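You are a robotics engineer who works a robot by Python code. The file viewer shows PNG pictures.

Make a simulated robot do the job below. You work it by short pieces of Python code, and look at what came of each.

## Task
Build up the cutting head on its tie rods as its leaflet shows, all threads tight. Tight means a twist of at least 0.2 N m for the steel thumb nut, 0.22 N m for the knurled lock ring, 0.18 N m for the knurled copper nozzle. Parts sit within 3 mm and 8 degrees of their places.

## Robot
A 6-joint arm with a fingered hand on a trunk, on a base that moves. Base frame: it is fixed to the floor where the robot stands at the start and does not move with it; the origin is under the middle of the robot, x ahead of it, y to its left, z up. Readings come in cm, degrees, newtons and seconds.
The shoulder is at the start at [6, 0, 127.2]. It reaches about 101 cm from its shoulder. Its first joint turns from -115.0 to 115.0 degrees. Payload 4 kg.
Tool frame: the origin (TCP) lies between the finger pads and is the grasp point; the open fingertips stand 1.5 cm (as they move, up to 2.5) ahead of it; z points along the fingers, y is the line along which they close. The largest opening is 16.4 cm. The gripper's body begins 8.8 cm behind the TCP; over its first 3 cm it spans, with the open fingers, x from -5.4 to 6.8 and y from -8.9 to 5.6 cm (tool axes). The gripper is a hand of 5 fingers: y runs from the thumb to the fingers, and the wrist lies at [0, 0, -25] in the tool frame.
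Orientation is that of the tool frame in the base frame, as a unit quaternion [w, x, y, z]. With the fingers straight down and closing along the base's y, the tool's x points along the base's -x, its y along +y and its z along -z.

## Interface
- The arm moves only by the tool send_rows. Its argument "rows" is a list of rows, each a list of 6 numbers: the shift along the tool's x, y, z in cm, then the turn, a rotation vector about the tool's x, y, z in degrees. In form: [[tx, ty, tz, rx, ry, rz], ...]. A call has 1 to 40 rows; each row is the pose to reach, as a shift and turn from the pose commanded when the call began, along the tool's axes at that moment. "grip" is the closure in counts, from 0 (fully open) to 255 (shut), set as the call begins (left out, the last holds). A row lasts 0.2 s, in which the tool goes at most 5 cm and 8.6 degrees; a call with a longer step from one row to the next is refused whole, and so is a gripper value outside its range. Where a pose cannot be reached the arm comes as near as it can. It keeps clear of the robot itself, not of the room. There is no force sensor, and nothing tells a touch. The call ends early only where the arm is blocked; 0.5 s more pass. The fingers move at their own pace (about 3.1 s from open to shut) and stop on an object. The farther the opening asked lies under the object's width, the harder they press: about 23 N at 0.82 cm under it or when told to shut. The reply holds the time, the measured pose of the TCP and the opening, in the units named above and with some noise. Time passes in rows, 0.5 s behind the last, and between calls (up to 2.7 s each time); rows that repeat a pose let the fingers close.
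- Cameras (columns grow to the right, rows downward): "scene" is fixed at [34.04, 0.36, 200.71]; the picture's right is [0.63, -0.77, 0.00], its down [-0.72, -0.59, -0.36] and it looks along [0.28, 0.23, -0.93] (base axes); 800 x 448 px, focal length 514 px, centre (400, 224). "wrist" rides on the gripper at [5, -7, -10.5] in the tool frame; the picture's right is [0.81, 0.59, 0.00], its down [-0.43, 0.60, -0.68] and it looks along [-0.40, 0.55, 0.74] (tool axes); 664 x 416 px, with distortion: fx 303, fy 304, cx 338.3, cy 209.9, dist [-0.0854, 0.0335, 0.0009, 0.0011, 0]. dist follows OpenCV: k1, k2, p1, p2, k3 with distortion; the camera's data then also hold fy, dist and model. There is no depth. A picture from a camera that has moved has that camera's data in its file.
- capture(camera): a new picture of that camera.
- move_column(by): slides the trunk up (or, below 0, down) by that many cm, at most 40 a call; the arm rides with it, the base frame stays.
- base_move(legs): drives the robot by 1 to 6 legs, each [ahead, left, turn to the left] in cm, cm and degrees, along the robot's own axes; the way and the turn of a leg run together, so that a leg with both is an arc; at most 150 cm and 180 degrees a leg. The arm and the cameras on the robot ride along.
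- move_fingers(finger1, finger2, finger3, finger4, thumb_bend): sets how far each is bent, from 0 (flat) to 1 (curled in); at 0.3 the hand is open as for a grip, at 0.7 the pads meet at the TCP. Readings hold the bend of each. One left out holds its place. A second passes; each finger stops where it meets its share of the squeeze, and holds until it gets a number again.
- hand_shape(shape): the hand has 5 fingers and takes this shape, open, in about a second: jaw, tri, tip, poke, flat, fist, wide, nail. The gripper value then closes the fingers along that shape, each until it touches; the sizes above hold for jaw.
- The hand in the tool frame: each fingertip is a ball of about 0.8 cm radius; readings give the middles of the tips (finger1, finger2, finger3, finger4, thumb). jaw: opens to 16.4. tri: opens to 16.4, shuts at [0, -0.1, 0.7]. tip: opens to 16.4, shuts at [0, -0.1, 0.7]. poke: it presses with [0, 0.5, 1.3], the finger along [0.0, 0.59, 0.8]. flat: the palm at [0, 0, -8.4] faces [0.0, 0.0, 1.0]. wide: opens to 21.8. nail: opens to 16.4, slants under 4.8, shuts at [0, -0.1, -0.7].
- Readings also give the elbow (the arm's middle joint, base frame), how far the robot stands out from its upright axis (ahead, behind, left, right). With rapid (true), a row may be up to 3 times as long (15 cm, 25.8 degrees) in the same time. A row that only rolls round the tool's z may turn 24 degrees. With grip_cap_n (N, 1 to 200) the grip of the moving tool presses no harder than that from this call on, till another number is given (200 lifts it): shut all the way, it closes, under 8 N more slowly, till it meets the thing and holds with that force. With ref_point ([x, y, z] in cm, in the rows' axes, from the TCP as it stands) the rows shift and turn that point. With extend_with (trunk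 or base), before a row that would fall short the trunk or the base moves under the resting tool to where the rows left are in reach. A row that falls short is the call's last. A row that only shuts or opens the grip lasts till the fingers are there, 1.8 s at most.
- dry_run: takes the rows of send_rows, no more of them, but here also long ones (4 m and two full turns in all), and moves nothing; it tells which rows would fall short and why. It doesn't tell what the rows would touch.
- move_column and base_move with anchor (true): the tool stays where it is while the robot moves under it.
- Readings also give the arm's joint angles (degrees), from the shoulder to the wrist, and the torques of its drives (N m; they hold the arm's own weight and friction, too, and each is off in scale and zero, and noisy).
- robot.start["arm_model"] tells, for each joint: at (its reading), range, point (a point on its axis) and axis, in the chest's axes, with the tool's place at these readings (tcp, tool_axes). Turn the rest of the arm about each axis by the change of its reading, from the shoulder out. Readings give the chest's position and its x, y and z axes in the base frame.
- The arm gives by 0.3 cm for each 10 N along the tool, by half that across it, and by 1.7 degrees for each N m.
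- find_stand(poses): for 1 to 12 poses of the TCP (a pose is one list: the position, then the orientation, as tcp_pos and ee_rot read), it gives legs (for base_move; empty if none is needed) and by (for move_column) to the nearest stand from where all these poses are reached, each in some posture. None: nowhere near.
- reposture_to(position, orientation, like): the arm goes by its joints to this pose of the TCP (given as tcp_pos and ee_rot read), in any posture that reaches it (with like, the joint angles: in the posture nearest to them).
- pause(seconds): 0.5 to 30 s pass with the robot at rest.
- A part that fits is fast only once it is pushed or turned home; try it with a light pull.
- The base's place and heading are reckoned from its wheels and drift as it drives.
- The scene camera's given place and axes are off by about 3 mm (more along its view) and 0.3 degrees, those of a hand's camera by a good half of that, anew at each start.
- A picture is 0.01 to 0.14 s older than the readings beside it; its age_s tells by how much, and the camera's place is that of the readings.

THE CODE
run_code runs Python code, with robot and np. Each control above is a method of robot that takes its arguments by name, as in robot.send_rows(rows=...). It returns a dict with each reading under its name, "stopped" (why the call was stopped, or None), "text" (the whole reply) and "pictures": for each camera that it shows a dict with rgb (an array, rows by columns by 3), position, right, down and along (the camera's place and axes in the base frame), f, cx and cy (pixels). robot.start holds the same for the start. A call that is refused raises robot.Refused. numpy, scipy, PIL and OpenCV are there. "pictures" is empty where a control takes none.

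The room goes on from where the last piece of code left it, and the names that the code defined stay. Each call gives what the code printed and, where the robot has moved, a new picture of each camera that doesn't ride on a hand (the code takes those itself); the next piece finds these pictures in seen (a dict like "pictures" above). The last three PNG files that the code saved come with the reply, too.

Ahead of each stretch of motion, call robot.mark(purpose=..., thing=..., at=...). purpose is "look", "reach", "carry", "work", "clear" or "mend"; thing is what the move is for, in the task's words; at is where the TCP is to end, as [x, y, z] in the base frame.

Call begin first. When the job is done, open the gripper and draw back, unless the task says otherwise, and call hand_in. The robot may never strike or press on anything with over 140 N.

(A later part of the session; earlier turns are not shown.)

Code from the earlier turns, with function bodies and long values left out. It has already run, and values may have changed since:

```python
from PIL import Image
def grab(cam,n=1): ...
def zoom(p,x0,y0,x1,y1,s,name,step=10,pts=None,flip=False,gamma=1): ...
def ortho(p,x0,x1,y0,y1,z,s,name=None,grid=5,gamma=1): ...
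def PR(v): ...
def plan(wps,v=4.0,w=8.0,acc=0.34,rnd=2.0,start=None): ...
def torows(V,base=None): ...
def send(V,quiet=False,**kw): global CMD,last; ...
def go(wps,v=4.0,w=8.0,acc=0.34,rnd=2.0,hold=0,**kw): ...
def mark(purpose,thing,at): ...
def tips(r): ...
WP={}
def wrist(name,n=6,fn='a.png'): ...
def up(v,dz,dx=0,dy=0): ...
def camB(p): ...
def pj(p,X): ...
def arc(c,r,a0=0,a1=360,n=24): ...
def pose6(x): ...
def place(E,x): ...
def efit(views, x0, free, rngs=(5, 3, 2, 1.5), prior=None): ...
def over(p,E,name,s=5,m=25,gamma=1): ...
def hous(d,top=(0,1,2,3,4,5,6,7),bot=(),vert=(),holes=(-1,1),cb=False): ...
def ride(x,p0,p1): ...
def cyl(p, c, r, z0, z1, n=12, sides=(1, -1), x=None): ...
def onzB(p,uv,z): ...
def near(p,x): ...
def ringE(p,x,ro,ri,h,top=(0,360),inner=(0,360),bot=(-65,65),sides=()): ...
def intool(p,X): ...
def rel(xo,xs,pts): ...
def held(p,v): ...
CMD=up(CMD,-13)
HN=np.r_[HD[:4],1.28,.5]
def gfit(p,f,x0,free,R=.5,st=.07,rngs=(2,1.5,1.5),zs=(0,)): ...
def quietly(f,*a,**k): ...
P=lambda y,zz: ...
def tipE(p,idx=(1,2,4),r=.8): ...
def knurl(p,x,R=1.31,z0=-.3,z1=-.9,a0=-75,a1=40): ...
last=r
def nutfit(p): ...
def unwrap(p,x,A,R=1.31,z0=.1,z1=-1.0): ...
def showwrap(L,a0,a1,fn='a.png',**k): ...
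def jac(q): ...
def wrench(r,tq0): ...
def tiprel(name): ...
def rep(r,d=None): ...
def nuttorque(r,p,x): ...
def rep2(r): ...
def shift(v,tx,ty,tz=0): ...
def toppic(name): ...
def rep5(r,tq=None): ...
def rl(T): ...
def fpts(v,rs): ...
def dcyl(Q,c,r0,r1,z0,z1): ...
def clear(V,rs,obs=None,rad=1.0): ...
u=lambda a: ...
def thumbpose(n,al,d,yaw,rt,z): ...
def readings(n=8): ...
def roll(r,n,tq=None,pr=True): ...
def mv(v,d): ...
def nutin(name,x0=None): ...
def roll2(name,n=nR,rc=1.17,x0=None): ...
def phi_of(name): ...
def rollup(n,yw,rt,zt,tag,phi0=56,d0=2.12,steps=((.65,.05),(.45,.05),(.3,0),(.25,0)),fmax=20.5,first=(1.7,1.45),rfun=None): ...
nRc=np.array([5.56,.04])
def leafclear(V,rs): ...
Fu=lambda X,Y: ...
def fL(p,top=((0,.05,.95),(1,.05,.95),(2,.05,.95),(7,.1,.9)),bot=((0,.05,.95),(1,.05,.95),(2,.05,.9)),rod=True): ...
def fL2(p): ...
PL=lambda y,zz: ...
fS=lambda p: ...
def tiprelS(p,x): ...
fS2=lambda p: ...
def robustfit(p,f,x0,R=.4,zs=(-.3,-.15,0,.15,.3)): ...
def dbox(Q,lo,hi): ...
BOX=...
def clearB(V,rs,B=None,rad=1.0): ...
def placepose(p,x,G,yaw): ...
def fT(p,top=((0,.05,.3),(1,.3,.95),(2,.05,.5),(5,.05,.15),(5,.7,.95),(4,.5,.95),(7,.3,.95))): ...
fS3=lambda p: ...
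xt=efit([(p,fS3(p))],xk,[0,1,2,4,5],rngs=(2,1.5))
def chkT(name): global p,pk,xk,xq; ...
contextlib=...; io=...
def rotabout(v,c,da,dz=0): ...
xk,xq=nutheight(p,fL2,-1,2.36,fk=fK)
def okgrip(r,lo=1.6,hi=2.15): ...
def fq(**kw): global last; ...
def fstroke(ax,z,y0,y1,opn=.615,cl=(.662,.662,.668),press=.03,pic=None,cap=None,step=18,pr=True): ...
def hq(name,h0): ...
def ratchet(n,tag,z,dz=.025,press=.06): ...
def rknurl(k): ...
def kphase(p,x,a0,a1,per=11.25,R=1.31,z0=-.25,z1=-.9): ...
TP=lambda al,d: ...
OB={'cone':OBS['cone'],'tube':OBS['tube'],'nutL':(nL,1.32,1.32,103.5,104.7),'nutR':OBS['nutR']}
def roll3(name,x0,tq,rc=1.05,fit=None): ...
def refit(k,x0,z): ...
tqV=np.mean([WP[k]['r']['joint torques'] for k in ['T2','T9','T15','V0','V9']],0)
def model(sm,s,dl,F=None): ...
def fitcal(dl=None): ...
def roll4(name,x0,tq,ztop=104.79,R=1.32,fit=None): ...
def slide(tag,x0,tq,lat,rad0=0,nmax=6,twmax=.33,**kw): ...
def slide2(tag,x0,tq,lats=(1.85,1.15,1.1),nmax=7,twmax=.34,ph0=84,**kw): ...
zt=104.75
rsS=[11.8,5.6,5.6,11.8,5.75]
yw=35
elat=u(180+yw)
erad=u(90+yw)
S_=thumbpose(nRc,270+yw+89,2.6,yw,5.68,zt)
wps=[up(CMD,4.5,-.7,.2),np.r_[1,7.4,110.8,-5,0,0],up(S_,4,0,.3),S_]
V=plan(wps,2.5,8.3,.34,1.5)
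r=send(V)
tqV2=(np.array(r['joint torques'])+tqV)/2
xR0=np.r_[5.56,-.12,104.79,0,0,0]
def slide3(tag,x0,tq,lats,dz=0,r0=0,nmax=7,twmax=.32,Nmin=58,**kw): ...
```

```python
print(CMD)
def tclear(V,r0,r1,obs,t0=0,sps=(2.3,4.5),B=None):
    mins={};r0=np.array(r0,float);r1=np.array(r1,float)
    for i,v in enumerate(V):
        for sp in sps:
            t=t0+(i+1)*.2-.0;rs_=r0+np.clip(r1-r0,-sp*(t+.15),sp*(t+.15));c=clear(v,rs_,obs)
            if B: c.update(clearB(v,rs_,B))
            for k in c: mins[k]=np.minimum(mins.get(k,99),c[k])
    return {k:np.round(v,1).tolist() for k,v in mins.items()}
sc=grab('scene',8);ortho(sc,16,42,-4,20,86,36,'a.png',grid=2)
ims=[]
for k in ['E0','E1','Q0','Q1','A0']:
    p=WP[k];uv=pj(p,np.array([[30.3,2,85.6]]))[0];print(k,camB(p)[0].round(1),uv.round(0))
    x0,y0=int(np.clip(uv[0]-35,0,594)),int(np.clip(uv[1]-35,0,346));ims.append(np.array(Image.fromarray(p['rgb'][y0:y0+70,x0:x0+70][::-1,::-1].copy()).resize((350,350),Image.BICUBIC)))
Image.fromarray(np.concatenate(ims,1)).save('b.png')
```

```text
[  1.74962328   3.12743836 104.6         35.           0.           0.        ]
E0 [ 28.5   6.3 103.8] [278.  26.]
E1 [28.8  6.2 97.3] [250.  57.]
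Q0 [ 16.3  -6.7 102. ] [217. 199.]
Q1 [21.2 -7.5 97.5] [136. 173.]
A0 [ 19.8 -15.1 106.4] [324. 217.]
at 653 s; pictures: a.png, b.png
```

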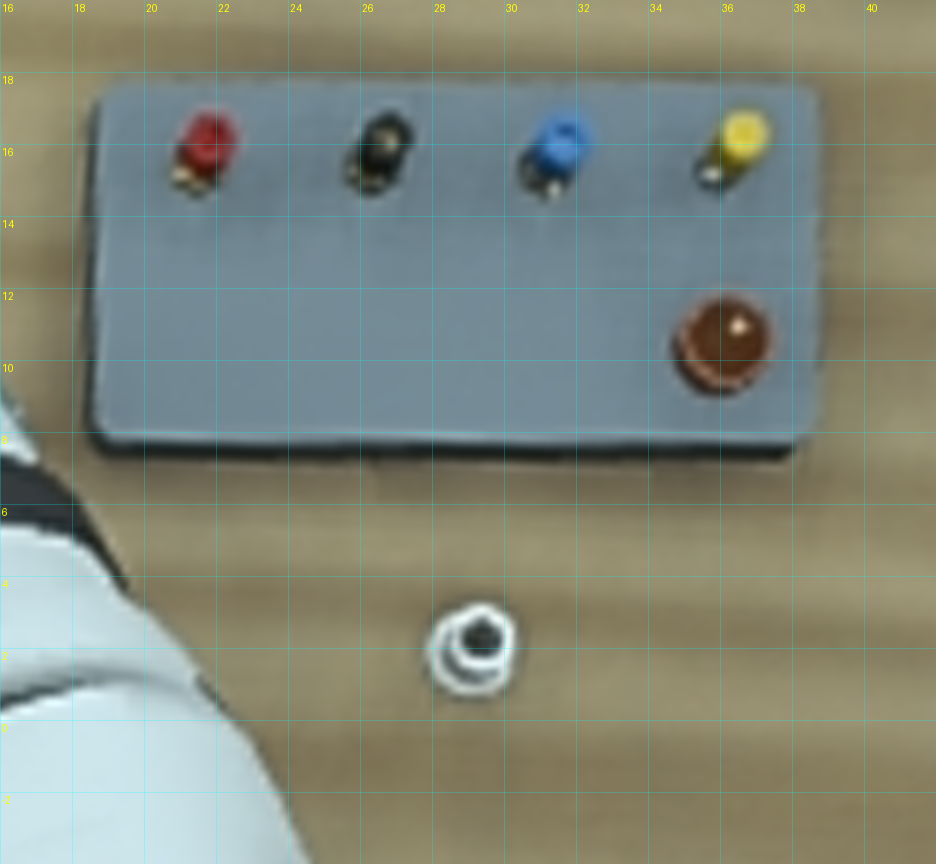

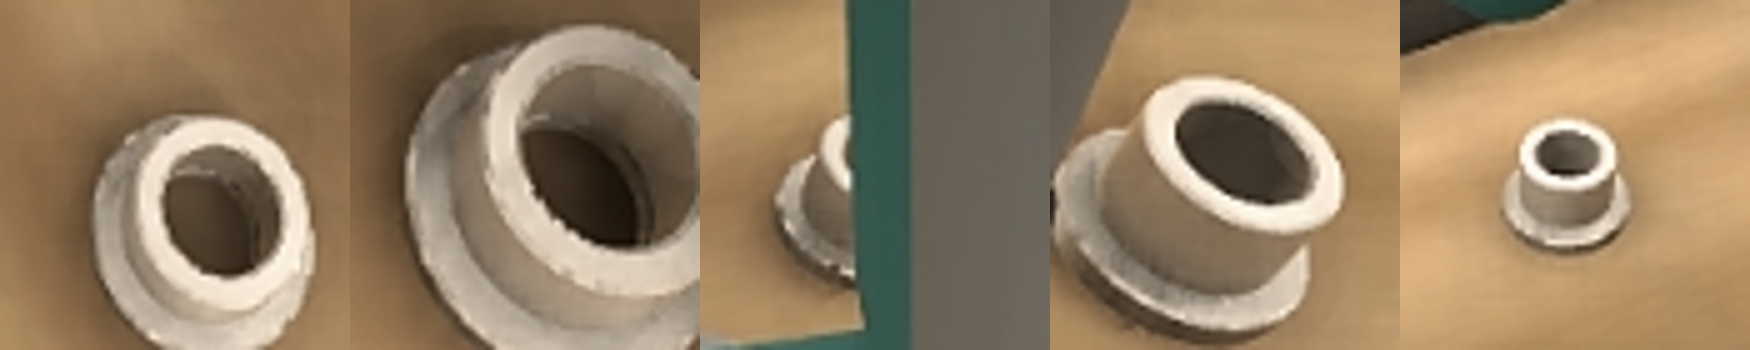

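```python
def cerE(p,x,D,top=(0,360),inner=(0,360),fl=(-100,100),fb=(-55,55),sides=(1,-1)):
    ro,ri,h,rf,tf=D;a=near(p,x);E=[arc([0,0,0],ro-.02,a+top[0],a+top[1],30)]
    if inner: E.append(arc([0,0,0],ri,a+inner[0],a+inner[1],30))
    if fl: E.append(arc([0,0,-h+tf],rf,a+fl[0],a+fl[1],24))
    if fb: E.append(arc([0,0,-h],rf,a+fb[0],a+fb[1],16))
    E=place(np.concatenate(E),x)
    if sides: E=np.r_[E,cyl(p,(0,0),ro,-h*.55,-h*.12,5,sides,x=x)]
    return E
p=WP['Q1']
# top centre from the crop
uvc=(101+70-(1243-1050)/5-.5,138+70-152/5-.5)
c=onzB(p,uvc,86.45);print(c)
def fD(p): return lambda y:cerE(p,np.r_[y[:2],84.93+y[4],0,0,0],y[2:7])
y=efit([(p,fD(p))],np.r_[c[:2],.92,.62,1.52,1.22,.25],[0,1,2,3,4,5,6],rngs=(4,3,2,1.5,1.5))
over(p,fD(p)(y),'a.png',s=10,m=10);DC=y[2:7].copy();print(DC.round(3))
p=WP['A0'];c=onzB(p,(289+70-(1568-1400)/5-.5,182+70-153/5-.5),84.93+DC[2])
y2=efit([(p,fD(p))],np.r_[c[:2],DC],[0,1,2,3,4,5,6],rngs=(2,1.5,1.5));over(p,fD(p)(y2),'b.png',s=16,m=8)
```

```text
[29.95395255  1.57879666 86.45      ]
fit [29.97  1.61  0.91  0.6   1.49  1.2   0.3 ] med 0.09 in 0.94 sd [0.01 0.01 0.   0.   0.01 0.01 0.01]
[0.91  0.604 1.487 1.2   0.297]
fit [30.22  1.89  0.92  0.59  1.23  1.19  0.  ] med 0.07 in 0.97 sd [0.01 0.02 0.01 0.01 0.02 0.01 0.02]
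at 653 s; pictures: a.png, b.png
```

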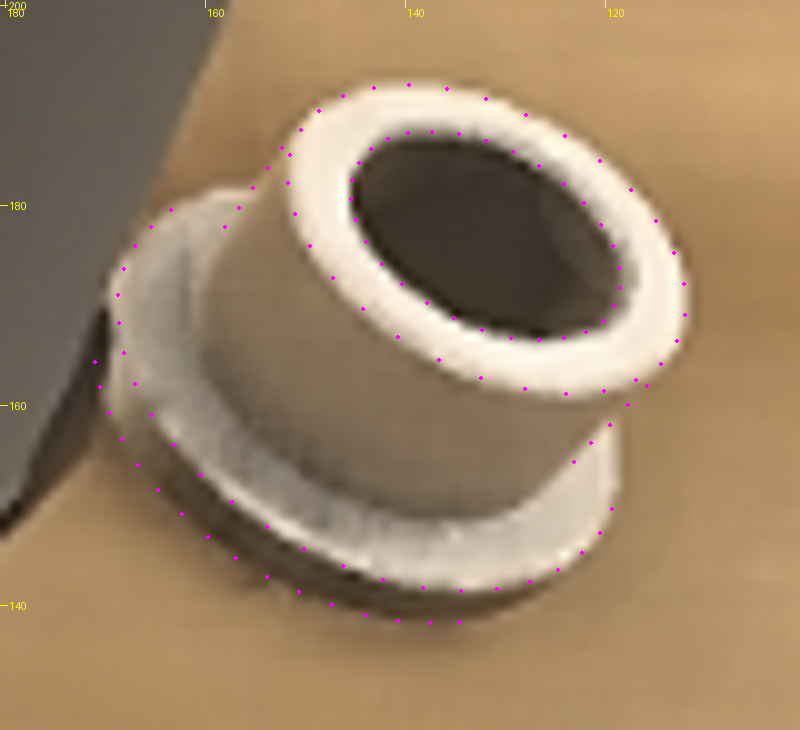

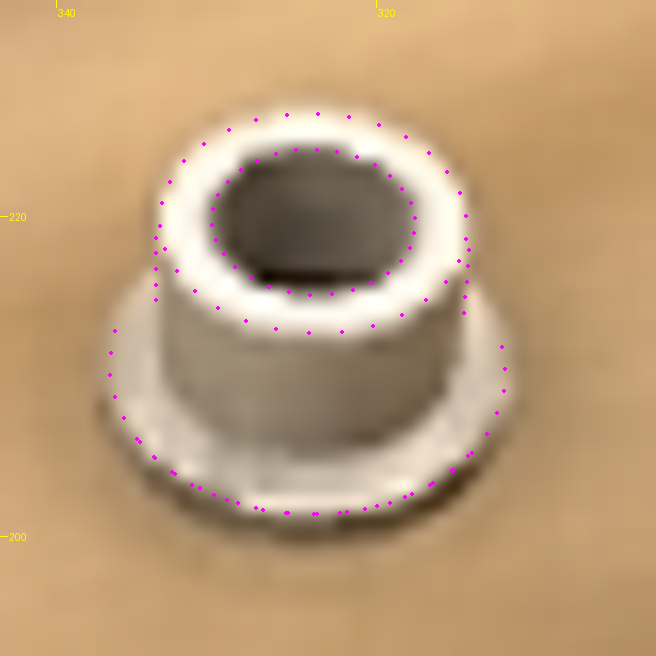

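```python
DC=np.array([.905,.61,1.5,1.2,.29])
H=np.r_[29.9,1.6,91.3,8,0,0]
wps=[up(CMD,5.5,.8,.8),np.r_[12,3.5,110.8,27,0,0],np.r_[24,2.3,101,14,0,0],H]
V=plan(wps,4,8,.4,3);print(len(V));print(tclear(V,rsS,[11.8,2.3,2.3,11.8,2.3],OB,B={k:BOX[k] for k in ['stackB','stackC']}))
```

```text
12
{'cone': [5.6, 2.8, 4.9, 11.1, 1.0], 'tube': [4.6, 3.3, 5.7, 10.2, 2.3], 'nutL': [4.4, 2.9, 7.3, 15.1, 6.1], 'nutR': [3.9, 5.0, 5.9, 8.2, -0.3], 'stackB': [5.0, 2.7, 4.9, 9.1, 1.5], 'stackC': [4.5, 3.4, 5.8, 8.7, 1.5]}
at 653 s; pictures: none, as the robot has not moved
```

```python
wps=[up(CMD,1.2,-.35,-.25),up(CMD,5.8,0,0),np.r_[12,3.5,111,27,0,0],np.r_[24,2.3,101,14,0,0],H]
V=plan(wps,4,8,.4,2);c=tclear(V,rsS,[11.8,2.3,2.3,11.8,2.3],OB);print(len(V),c)
mark('reach','ceramic',[30,1.7,86.6])
r=send(V,grip=208,grip_cap_n=8);tips(r)
fC=lambda p:(lambda x:cerE(p,x,DC))
p=wrist('C0x');xc=gfit(p,fC(p),np.r_[30.05,1.7,86.43,0,0,0],[0,1,2],R=.6);over(p,fC(p)(xc),'b.png',s=10)
pc,Rc=PR(CMD);print('tool',intool(p,xc[:3]).round(2),'in CMD coords',(pc+Rc@intool(p,xc[:3])).round(2))
```

```text
13 {'cone': [5.7, 2.7, 4.4, 10.6, 0.6], 'tube': [4.9, 3.0, 4.7, 9.7, 1.3], 'nutL': [4.8, 2.4, 6.7, 14.7, 5.7], 'nutR': [3.8, 5.2, 5.7, 7.7, -0.3]}
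t 656.6 meas [30.01  1.67 91.38  8.25 -0.05  0.1 ] d [ 0.11  0.07  0.08  0.25 -0.05  0.1 ] w 2.97 q [18.7, 23.4, 0.0, 116.8, 0.2, 39.7, -27.3] tq [1.36, -18.14, 0.77, -5.36, 0.06, -0.04, -0.03] chest z 114.23 
bend [0.02, 0.62, 0.63, 0.0, 0.62] r [11.52  2.37  2.32 11.82  2.27] z [-0.8   0.69  0.66 -1.11  0.61] lat [-0.01  0.03  0.06  0.05  0.02] w 2.97
fit [29.93  1.71 86.41  0.    0.    0.  ] med 0.14 in 0.85 sd [0.01 0.02 0.04]
tool [-0.01  0.27  5.08] in CMD coords [29.88  1.87 86.22]
at 657 s; pictures: scene, a.png, b.png
```

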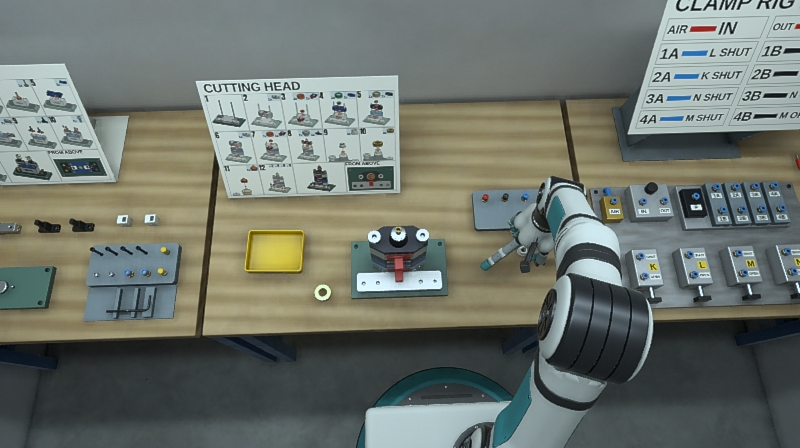

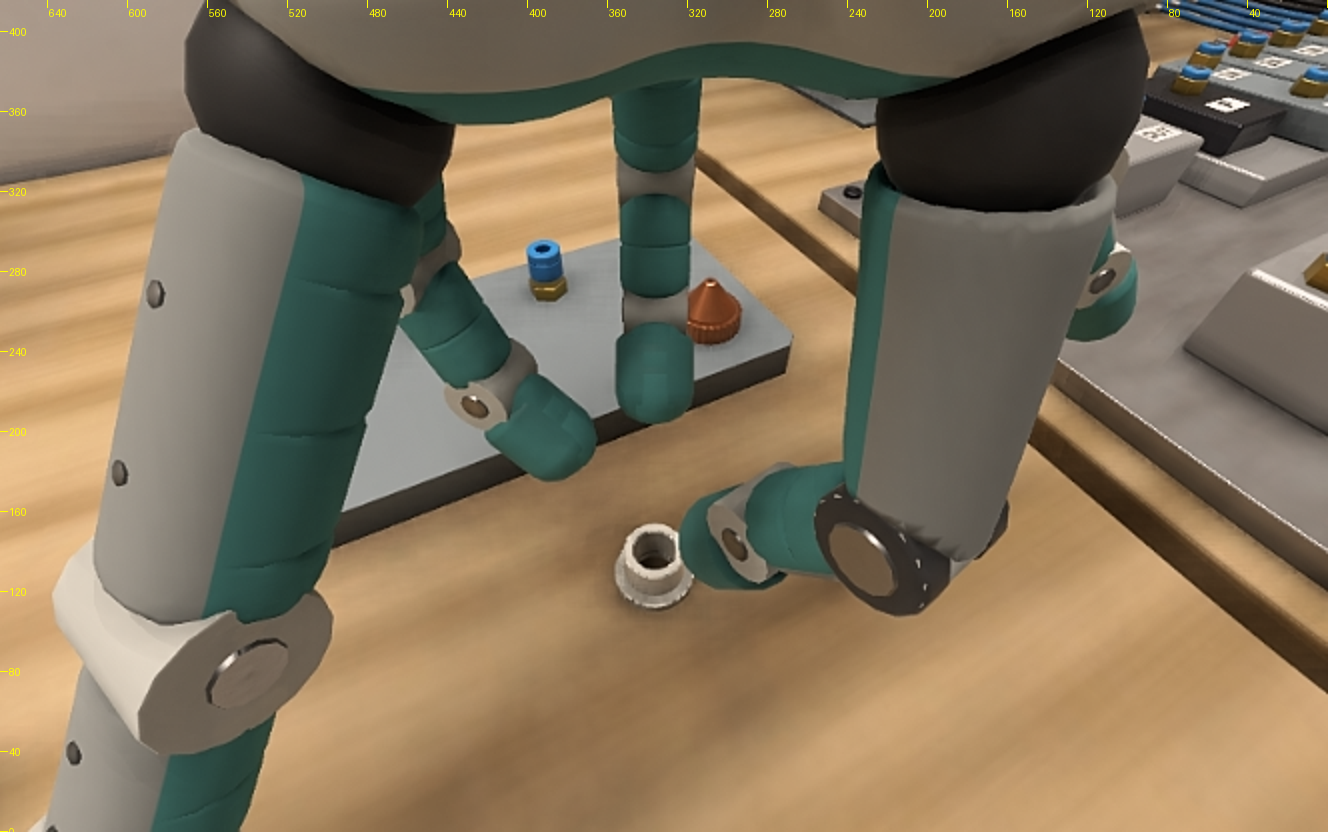

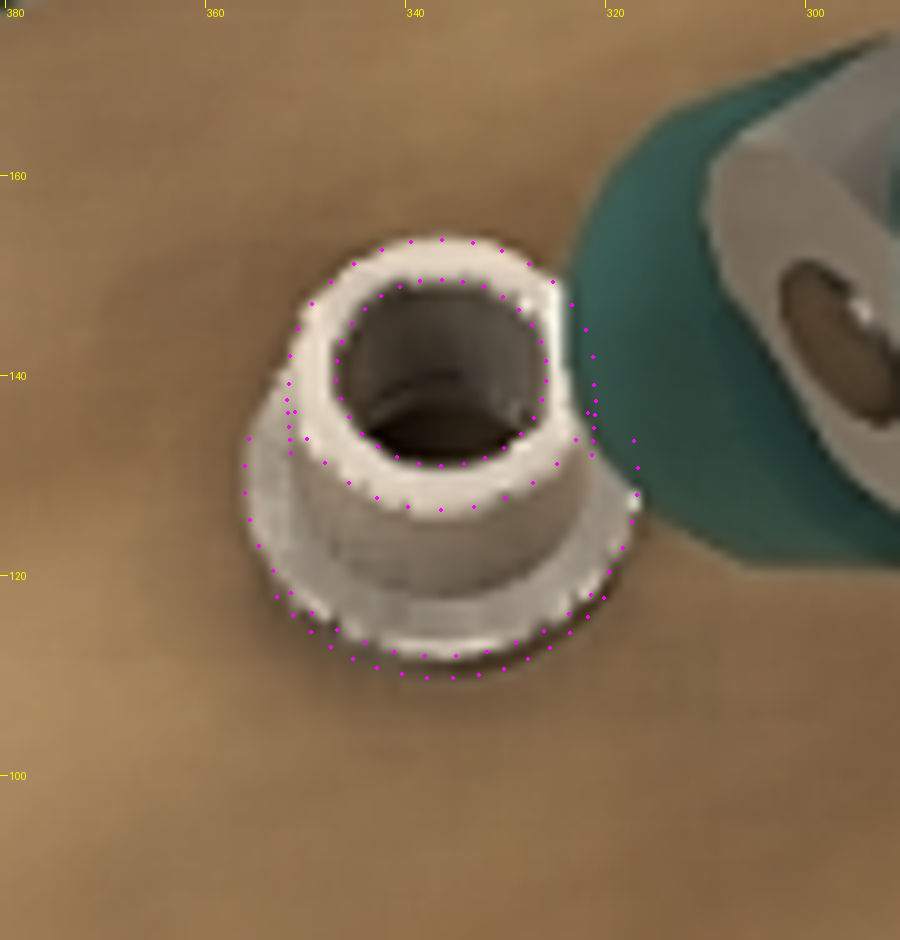

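```python
tqC=np.array(last['joint torques'])
G=np.r_[29.93,1.77,86.5,8,0,0]
r=go([G],v=1.6);print(wrench(r,tqC).round(2));tips(r)
fC2=lambda p:(lambda x:cerE(p,x,DC,top=(60,370),fl=(-100,10),fb=(-55,10),sides=()))
p=wrist('C1x',fn=None);xc=gfit(p,fC2(p),np.r_[29.95,1.7,86.43,0,0,0],[0,1,2],R=.4);over(p,fC2(p)(xc),'b.png',s=8,m=45);print('tool',intool(p,xc[:3]).round(2))
```

```text
t 658.1 meas [29.81  1.79 86.65  8.25  0.05  0.16] d [-0.12  0.02  0.15  0.25  0.05  0.16] w 2.97 q [18.5, 29.4, 0.0, 116.6, 0.3, 34.0, -27.1] tq [1.7, -18.94, 0.7, -4.87, 0.06, -0.14, -0.09] chest z 114.23 
[-0.27  0.04  0.51 -0.05]
bend [0.02, 0.62, 0.63, 0.0, 0.62] r [11.52  2.37  2.32 11.82  2.27] z [-0.8   0.69  0.66 -1.11  0.61] lat [-0.01  0.03  0.06  0.05  0.02] w 2.97
fit [30.05  1.76 86.38  0.    0.    0.  ] med 0.13 in 0.98 sd [0.01 0.01 0.02]
tool [-0.12  0.08  0.32]
at 658 s; pictures: scene, b.png
```

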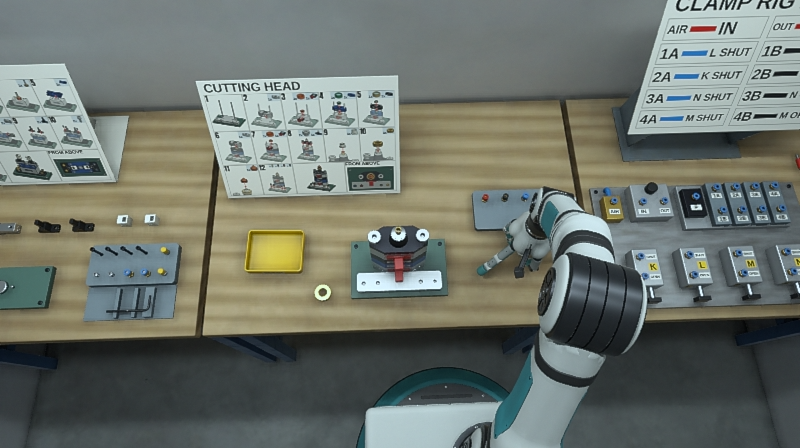

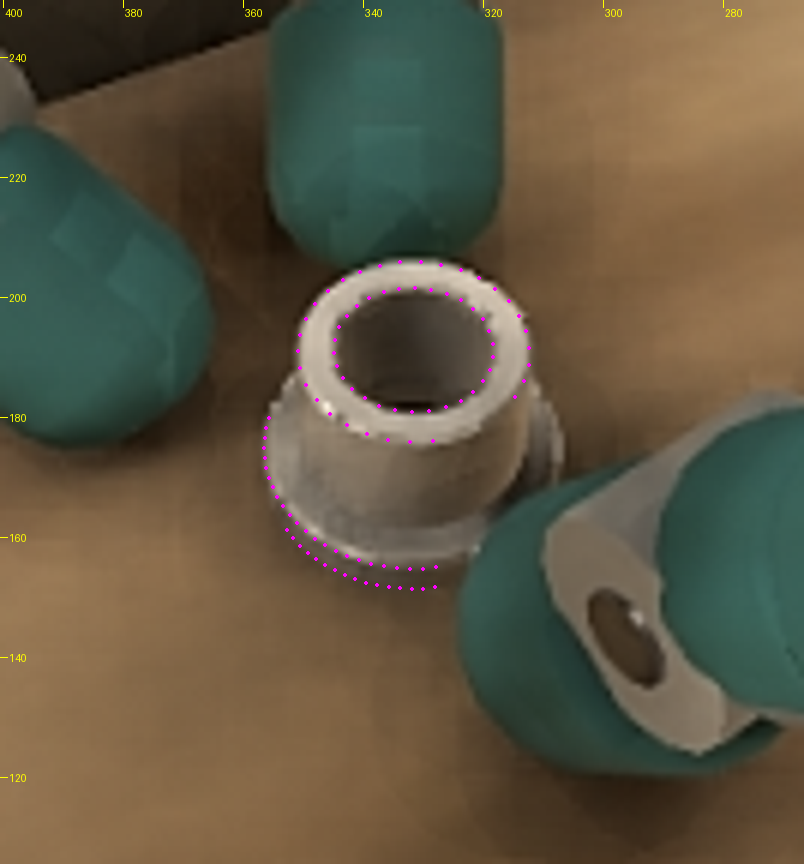

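```python
G2=G+np.r_[.1,0,-.17,0,0,0]
r=send([G2,G2+np.r_[0,0,0,-.2,0,0],G2+np.r_[0,0,0,-.4,0,0],G2+np.r_[0,0,0,-.6,0,0],G2+np.r_[0,0,0,-.8,0,0],G2+np.r_[0,0,0,-1,0,0]],grip=255,grip_cap_n=8);print(wrench(r,tqC).round(2));tips(r)
fC3=lambda p:(lambda x:cerE(p,x,DC,top=(90,350),fl=None,fb=None,sides=()))
p=wrist('C2x',fn=None);xc=gfit(p,fC3(p),held(p,[0,.1,.15]),[0,1,2],R=.3);over(p,fC3(p)(xc),'b.png',s=8,m=45,gamma=.7);print('tool',intool(p,xc[:3]).round(2))
```

```text
t 659.8 meas [30.01  1.89 86.59  7.27  0.41 -0.04] d [-0.02  0.12  0.26  0.27  0.41 -0.04] w 1.59 q [18.6, 29.3, 0.0, 116.8, 0.2, 33.4, -26.1] tq [1.08, -17.83, 0.7, -4.35, 0.05, 0.03, 0.01] chest z 114.23 
[ 0.34 -0.33  1.82  0.03]
bend [0.12, 0.67, 0.67, 0.15, 0.66] r [11.03  1.46  1.5  10.77  1.62] z [-0.38  0.61  0.59 -0.26  0.59] lat [ 0.01  0.    0.01  0.02 -0.01] w 1.59
fit [29.83  1.69 86.52  0.    0.    0.  ] med 0.14 in 0.98 sd [0.01 0.03 0.03]
tool [0.09 0.02 0.12]
at 660 s; pictures: scene, b.png
```

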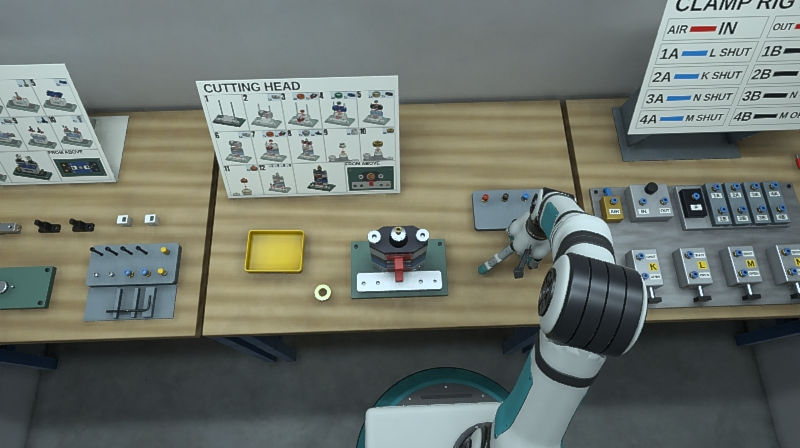

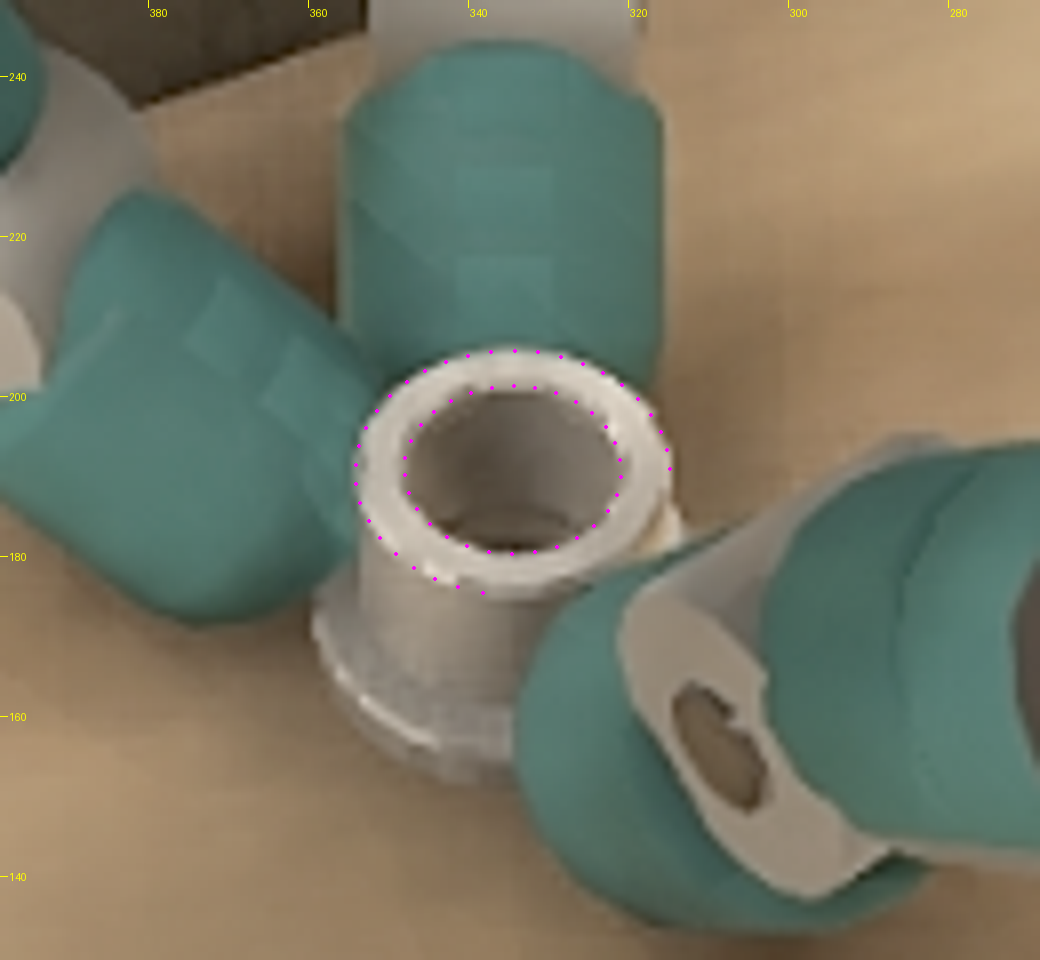

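```python
pk=WP['C2x'];xk=xc
Hh=np.r_[.78,0,110.75,33,0,0]
wps=[up(CMD,6),np.r_[19,1,105,16,0,0],np.r_[7,.2,112.5,29,0,0],up(Hh,1.5),Hh]
V=plan(wps,4,8,.34,2.5);print(len(V),tclear(V,[9.6,1.5,1.5,9.6,1.5],[9.6,1.5,1.5,9.6,1.5],OB,B={k:BOX[k] for k in ['stackB','stackC','manifold','handle']}))
mark('carry','ceramic',[.76,-.05,108.2])
r=send(V);tips(r);tqH=np.array(r['joint torques'])
p=wrist('C3x')
```

```text
13 {'cone': [5.2, 3.1, 3.1, 8.1, 3.1], 'tube': [5.3, 0.9, 1.0, 8.2, 0.9], 'nutL': [7.2, 4.7, 5.5, 13.0, 5.9], 'nutR': [3.8, 4.5, 5.4, 5.5, 5.0], 'stackB': [4.5, 6.2, 6.2, 7.5, 6.2], 'stackC': [4.2, 6.0, 6.2, 7.0, 6.2], 'manifold': [9.5, 15.9, 17.3, 21.4, 16.3], 'handle': [7.4, 8.9, 9.3, 12.6, 8.5]}
t 663.5 meas [  0.63  -0.05 110.88  32.73   0.34   0.14] d [-0.15 -0.05  0.13 -0.27  0.34  0.14] w 1.54 q [-18.7, 3.4, 0.0, 111.1, 0.2, 65.2, -14.3] tq [1.64, -14.21, 0.78, -6.81, 0.08, -0.07, -0.06] chest z 114.11 
bend [0.27, 0.67, 0.68, 0.27, 0.66] r [9.54 1.44 1.31 9.33 1.41] z [0.51 0.58 0.56 0.46 0.62] lat [-0.07  0.03  0.03 -0.08  0.01] w 1.54
at 663 s; pictures: scene, a.png
```

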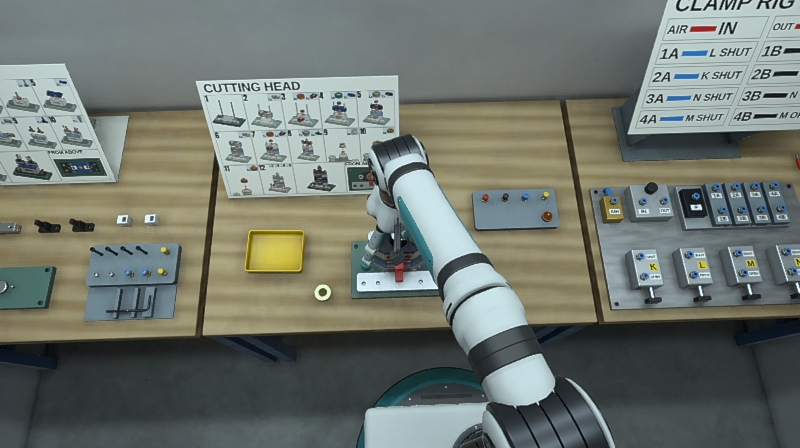

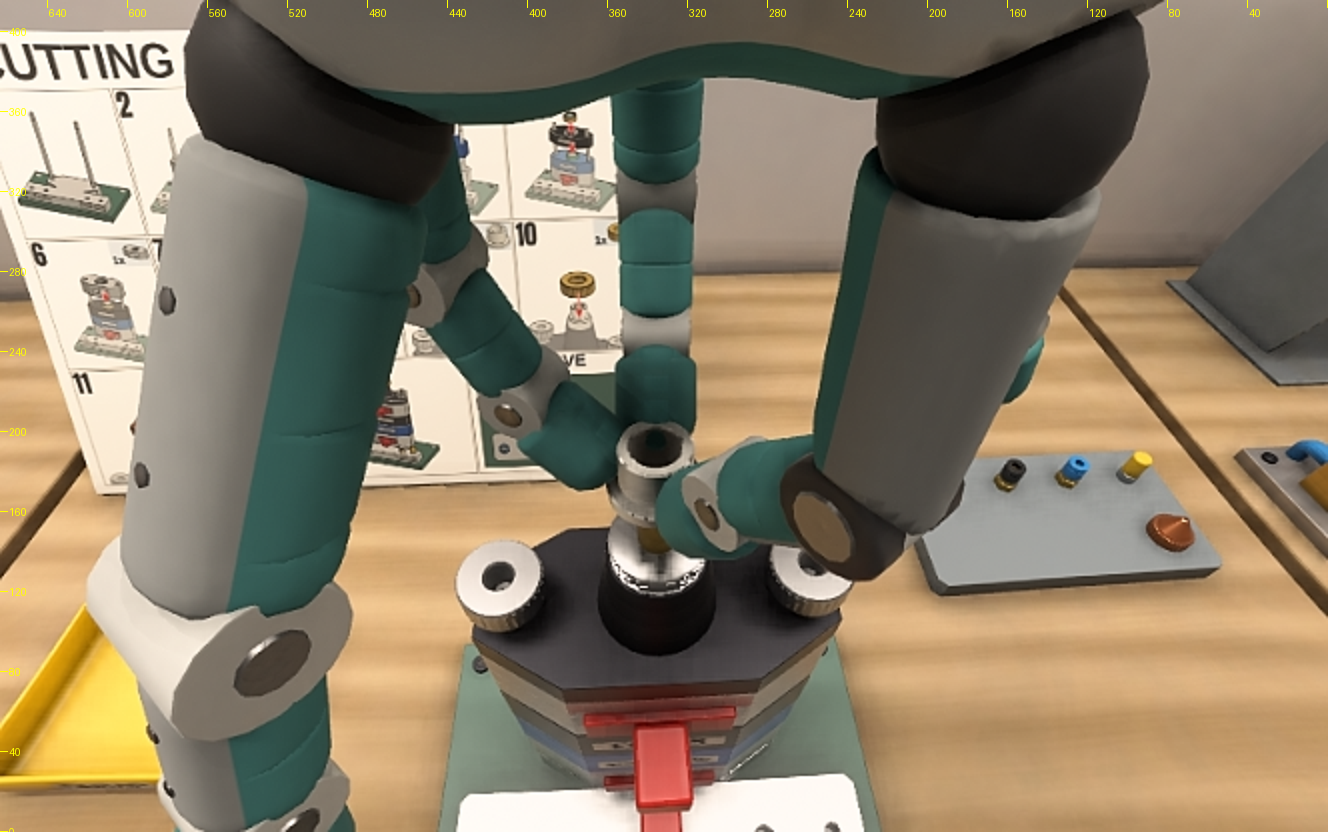

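```python
def fF(p,collar=True):
    def f(x):
        a=near(p,x);E=[hous(HN,top=((0,.2,.95),(1,.05,.95),(2,.05,.8)),bot=((0,.2,.95),(1,.05,.95),(2,.05,.8)),holes=()),arc([0,0,0],1.95,a-70,a+70,16)]
        if collar: E.append(arc([0,0,3.84],1.37,a-110,a-60,6))
        E=[place(np.concatenate(E),x)];t,R=pose6(x)
        E.append(ringE(p,np.r_[t+R@[-4.8,0,1.85],0,0,0],1.26,.5,1.12,bot=None))
        return np.concatenate(E)
    return f
xq0=np.r_[.76,-.07,102.9,-.5,0,0]
fC4=lambda p:(lambda x:cerE(p,x,DC,top=(80,340),fl=(-80,-10),fb=(-55,-10),sides=(-1,)))
def chkG(name,fpart,fp=fF,R=.2,tilt=True,s=8):
    global pk,xk,xq,p,xt
    p=WP[name] if name in WP else wrist(name,fn=None);xp=ride(xk,pk,p);s_=io.StringIO()
    with contextlib.redirect_stdout(s_):
        xq=gfit(p,fp(p),xq0,[0,1,2,3],zs=(-.15,0,.15))
        xk=gfit(p,fpart(p),xp,[0,1,2],R=R,zs=(-.15,0,.15));xt=efit([(p,fpart(p))],xk,[0,1,2,4,5],rngs=(2,1.5))
    print(s_.getvalue().strip());print('slip',(xk-xp).round(2),'tool',intool(p,xk[:3]).round(2),'rel',rel(xk,xq,[[0,0,0]]),'tilted',rel(xt,xq,[[0,0,0],[0,0,-1.5]]).tolist());pk=p
    over(p,np.r_[fp(p)(xq),fpart(p)(xk)],'b.png',gamma=.6,s=s);return rel(xk,xq,[[0,0,0]])[0]
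h=chkG('C3x',fC4)
```

```text
fit [  0.78  -0.05 102.83  -0.66   0.     0.  ] med 0.25 in 0.9 sd [0.01 0.01 0.02 0.08]
fit [  0.7   -0.1  110.6   25.46  -0.29  -0.02] med 0.25 in 0.89 sd [0.   0.02 0.03]
fit [  0.71  -0.06 110.56  25.46  -2.5   -0.28] med 0.18 in 0.89 sd [0.   0.02 0.03 0.38 0.41]
slip [-0.05  0.19 -0.19  0.    0.    0.  ] tool [0.03 0.2  0.31] rel [[-0.07 -0.05  7.77]] tilted [[-0.07, -0.01, 7.73], [-0.06, -0.08, 6.23]]
at 663 s; pictures: b.png
```

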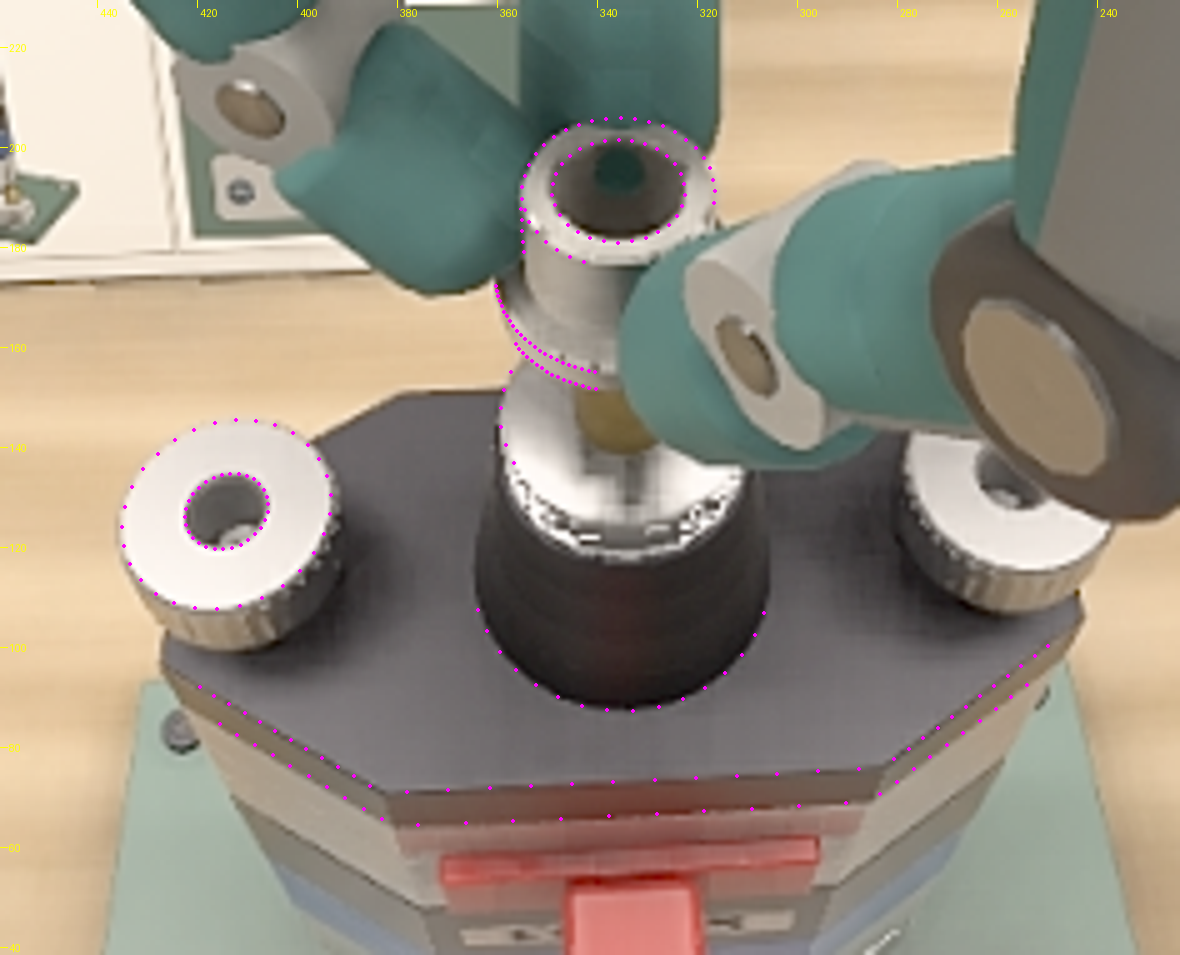

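```python
r=go([CMD+np.r_[.06,.07,-.62,0,0,0]],v=.5,quiet=True);print(wrench(r,tqH).round(2));h=chkG('C4x',fC4)
```

```text
[-0.22  0.12 -0.28  0.05]
fit [  0.77  -0.01 102.84  -0.58   0.     0.  ] med 0.19 in 0.9 sd [0.01 0.01 0.02 0.07]
fit [  0.78   0.07 110.    26.    -0.23  -0.13] med 0.3 in 0.79 sd [0.   0.02 0.03]
fit [  0.78   0.1  109.98  26.    -3.12  -0.29] med 0.22 in 0.92 sd [0.   0.02 0.03 0.43 0.48]
slip [-0.01  0.01 -0.01  0.    0.    0.  ] tool [0.03 0.21 0.32] rel [[0.   0.08 7.16]] tilted [[0.0, 0.11, 7.14], [0.01, 0.03, 5.65]]
at 664 s; pictures: scene, b.png
```

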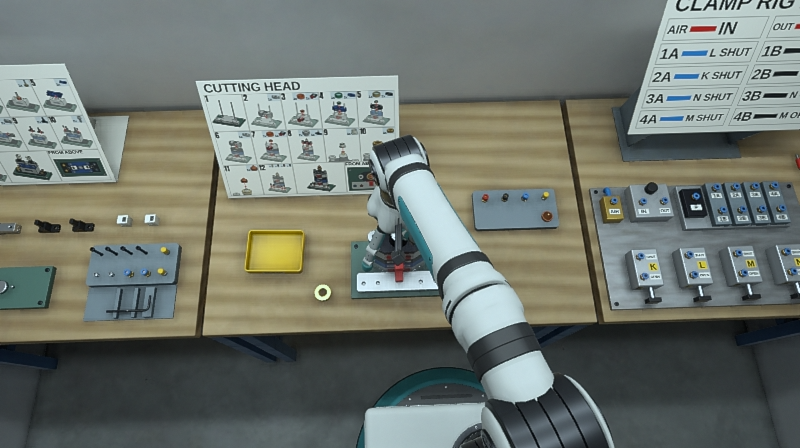

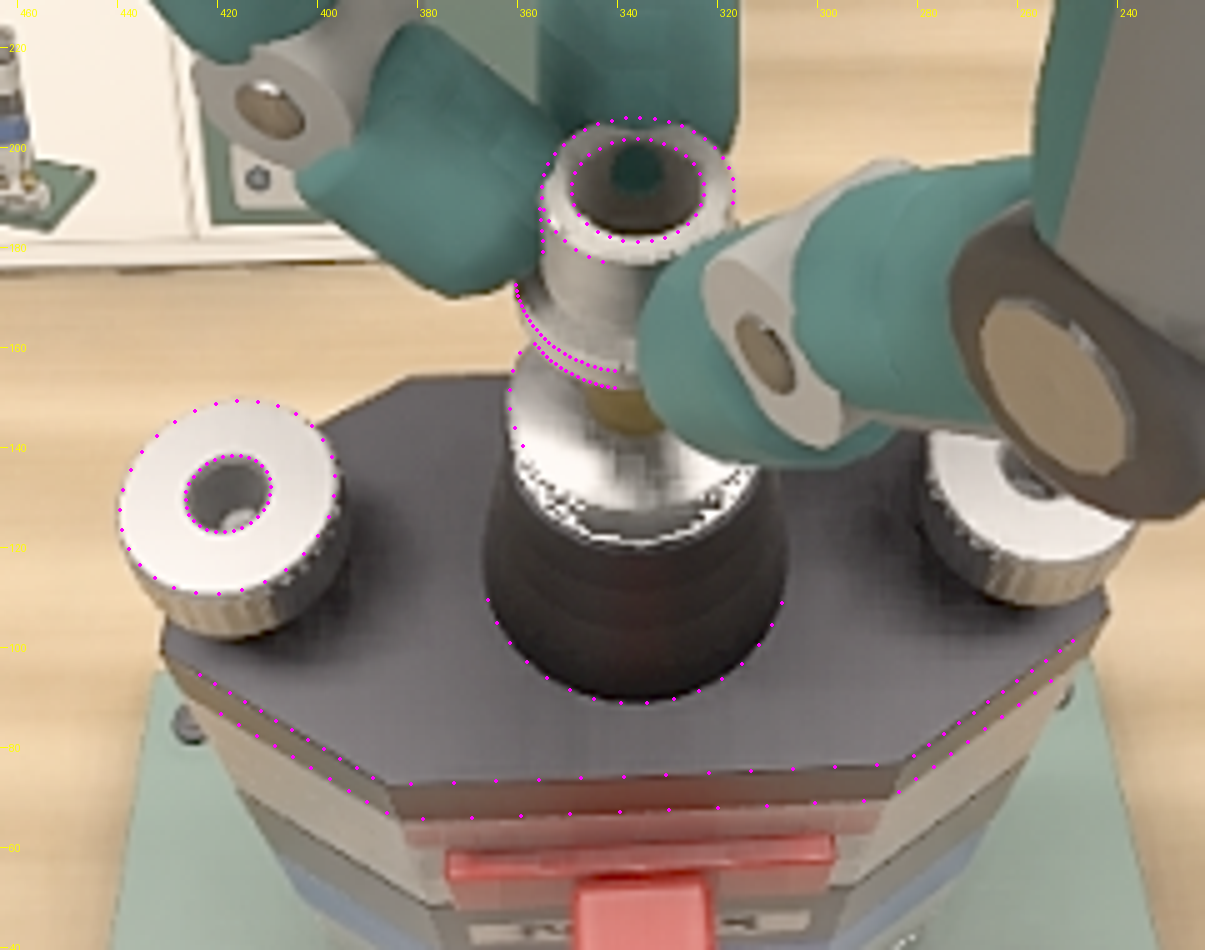

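```python
r=go([CMD+np.r_[0,-.02,-.65,0,0,0]],v=.35,quiet=True);W=wrench(r,tqH);print(W.round(2));h=chkG('C5x',fC4)
```

```text
[ 0.04  0.06 -0.47  0.04]
fit [  0.68  -0.09 102.77  -0.58   0.     0.  ] med 0.24 in 0.89 sd [0.01 0.01 0.02 0.07]
fit [  0.72  -0.02 109.24  26.    -0.35  -0.13] med 0.26 in 0.79 sd [0.   0.02 0.03]
fit [  0.72   0.03 109.21  26.    -3.61  -0.18] med 0.15 in 0.9 sd [0.   0.02 0.03 0.39 0.44]
slip [-0.01 -0.02  0.03  0.    0.    0.  ] tool [0.05 0.2  0.29] rel [[0.04 0.07 6.47]] tilted [[0.04, 0.12, 6.44], [0.05, 0.02, 4.95]]
at 666 s; pictures: scene, b.png
```

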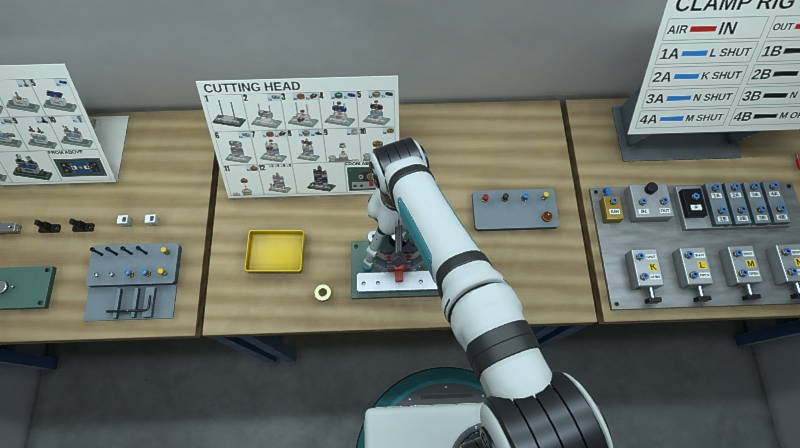

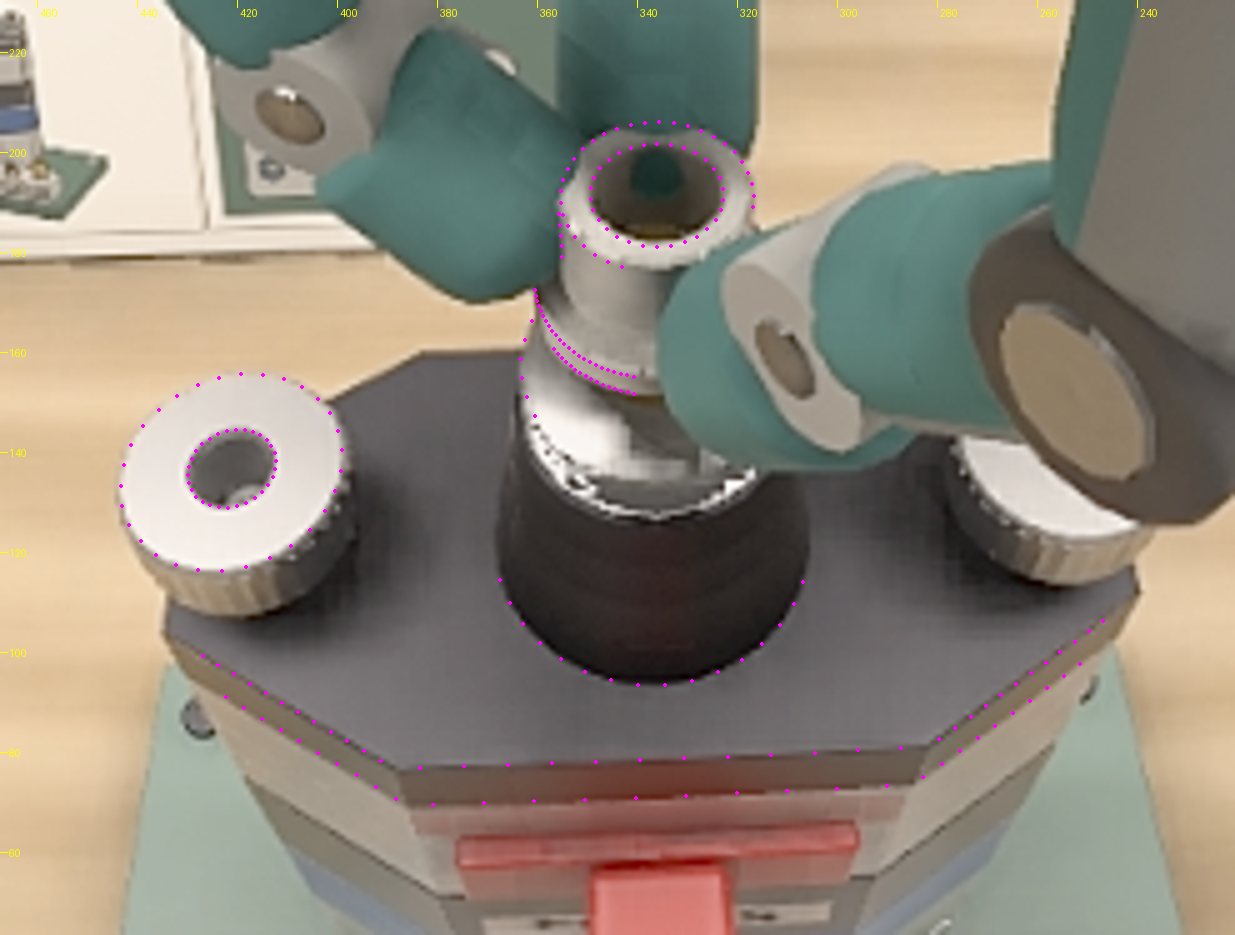

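```python
r=go([CMD+np.r_[-.02,-.04,-1.12,0,0,0]],v=.45,quiet=True);W=wrench(r,tqH);print(W.round(2));tips(r);h=chkG('C6x',fC4)
```

```text
[-1.18 -0.71 15.51  0.06]
bend [0.27, 0.7, 0.7, 0.27, 0.67] r [9.54 1.09 1.01 9.33 0.89] z [0.51 0.27 0.39 0.46 0.39] lat [-0.07 -0.1  -0.05 -0.08 -0.07] w 1.6
fit [  0.64  -0.06 102.87  -0.62   0.     0.  ] med 0.25 in 0.89 sd [0.01 0.01 0.02 0.08]
fit [  0.32  -0.63 109.55  26.01   0.18   0.06] med 0.32 in 0.7 sd [0.01 0.03 0.04]
fit [  0.29  -0.75 109.65  26.01   3.66  -1.66] med 0.25 in 0.76 sd [0.01 0.03 0.04 0.89 0.92]
slip [-0.19 -0.63  0.42  0.    0.    0.  ] tool [ 0.56 -0.22 -0.14] rel [[-0.32 -0.57  6.67]] tilted [[-0.34, -0.7, 6.78], [-0.3, -0.6, 5.28]]
at 667 s; pictures: scene, b.png
```

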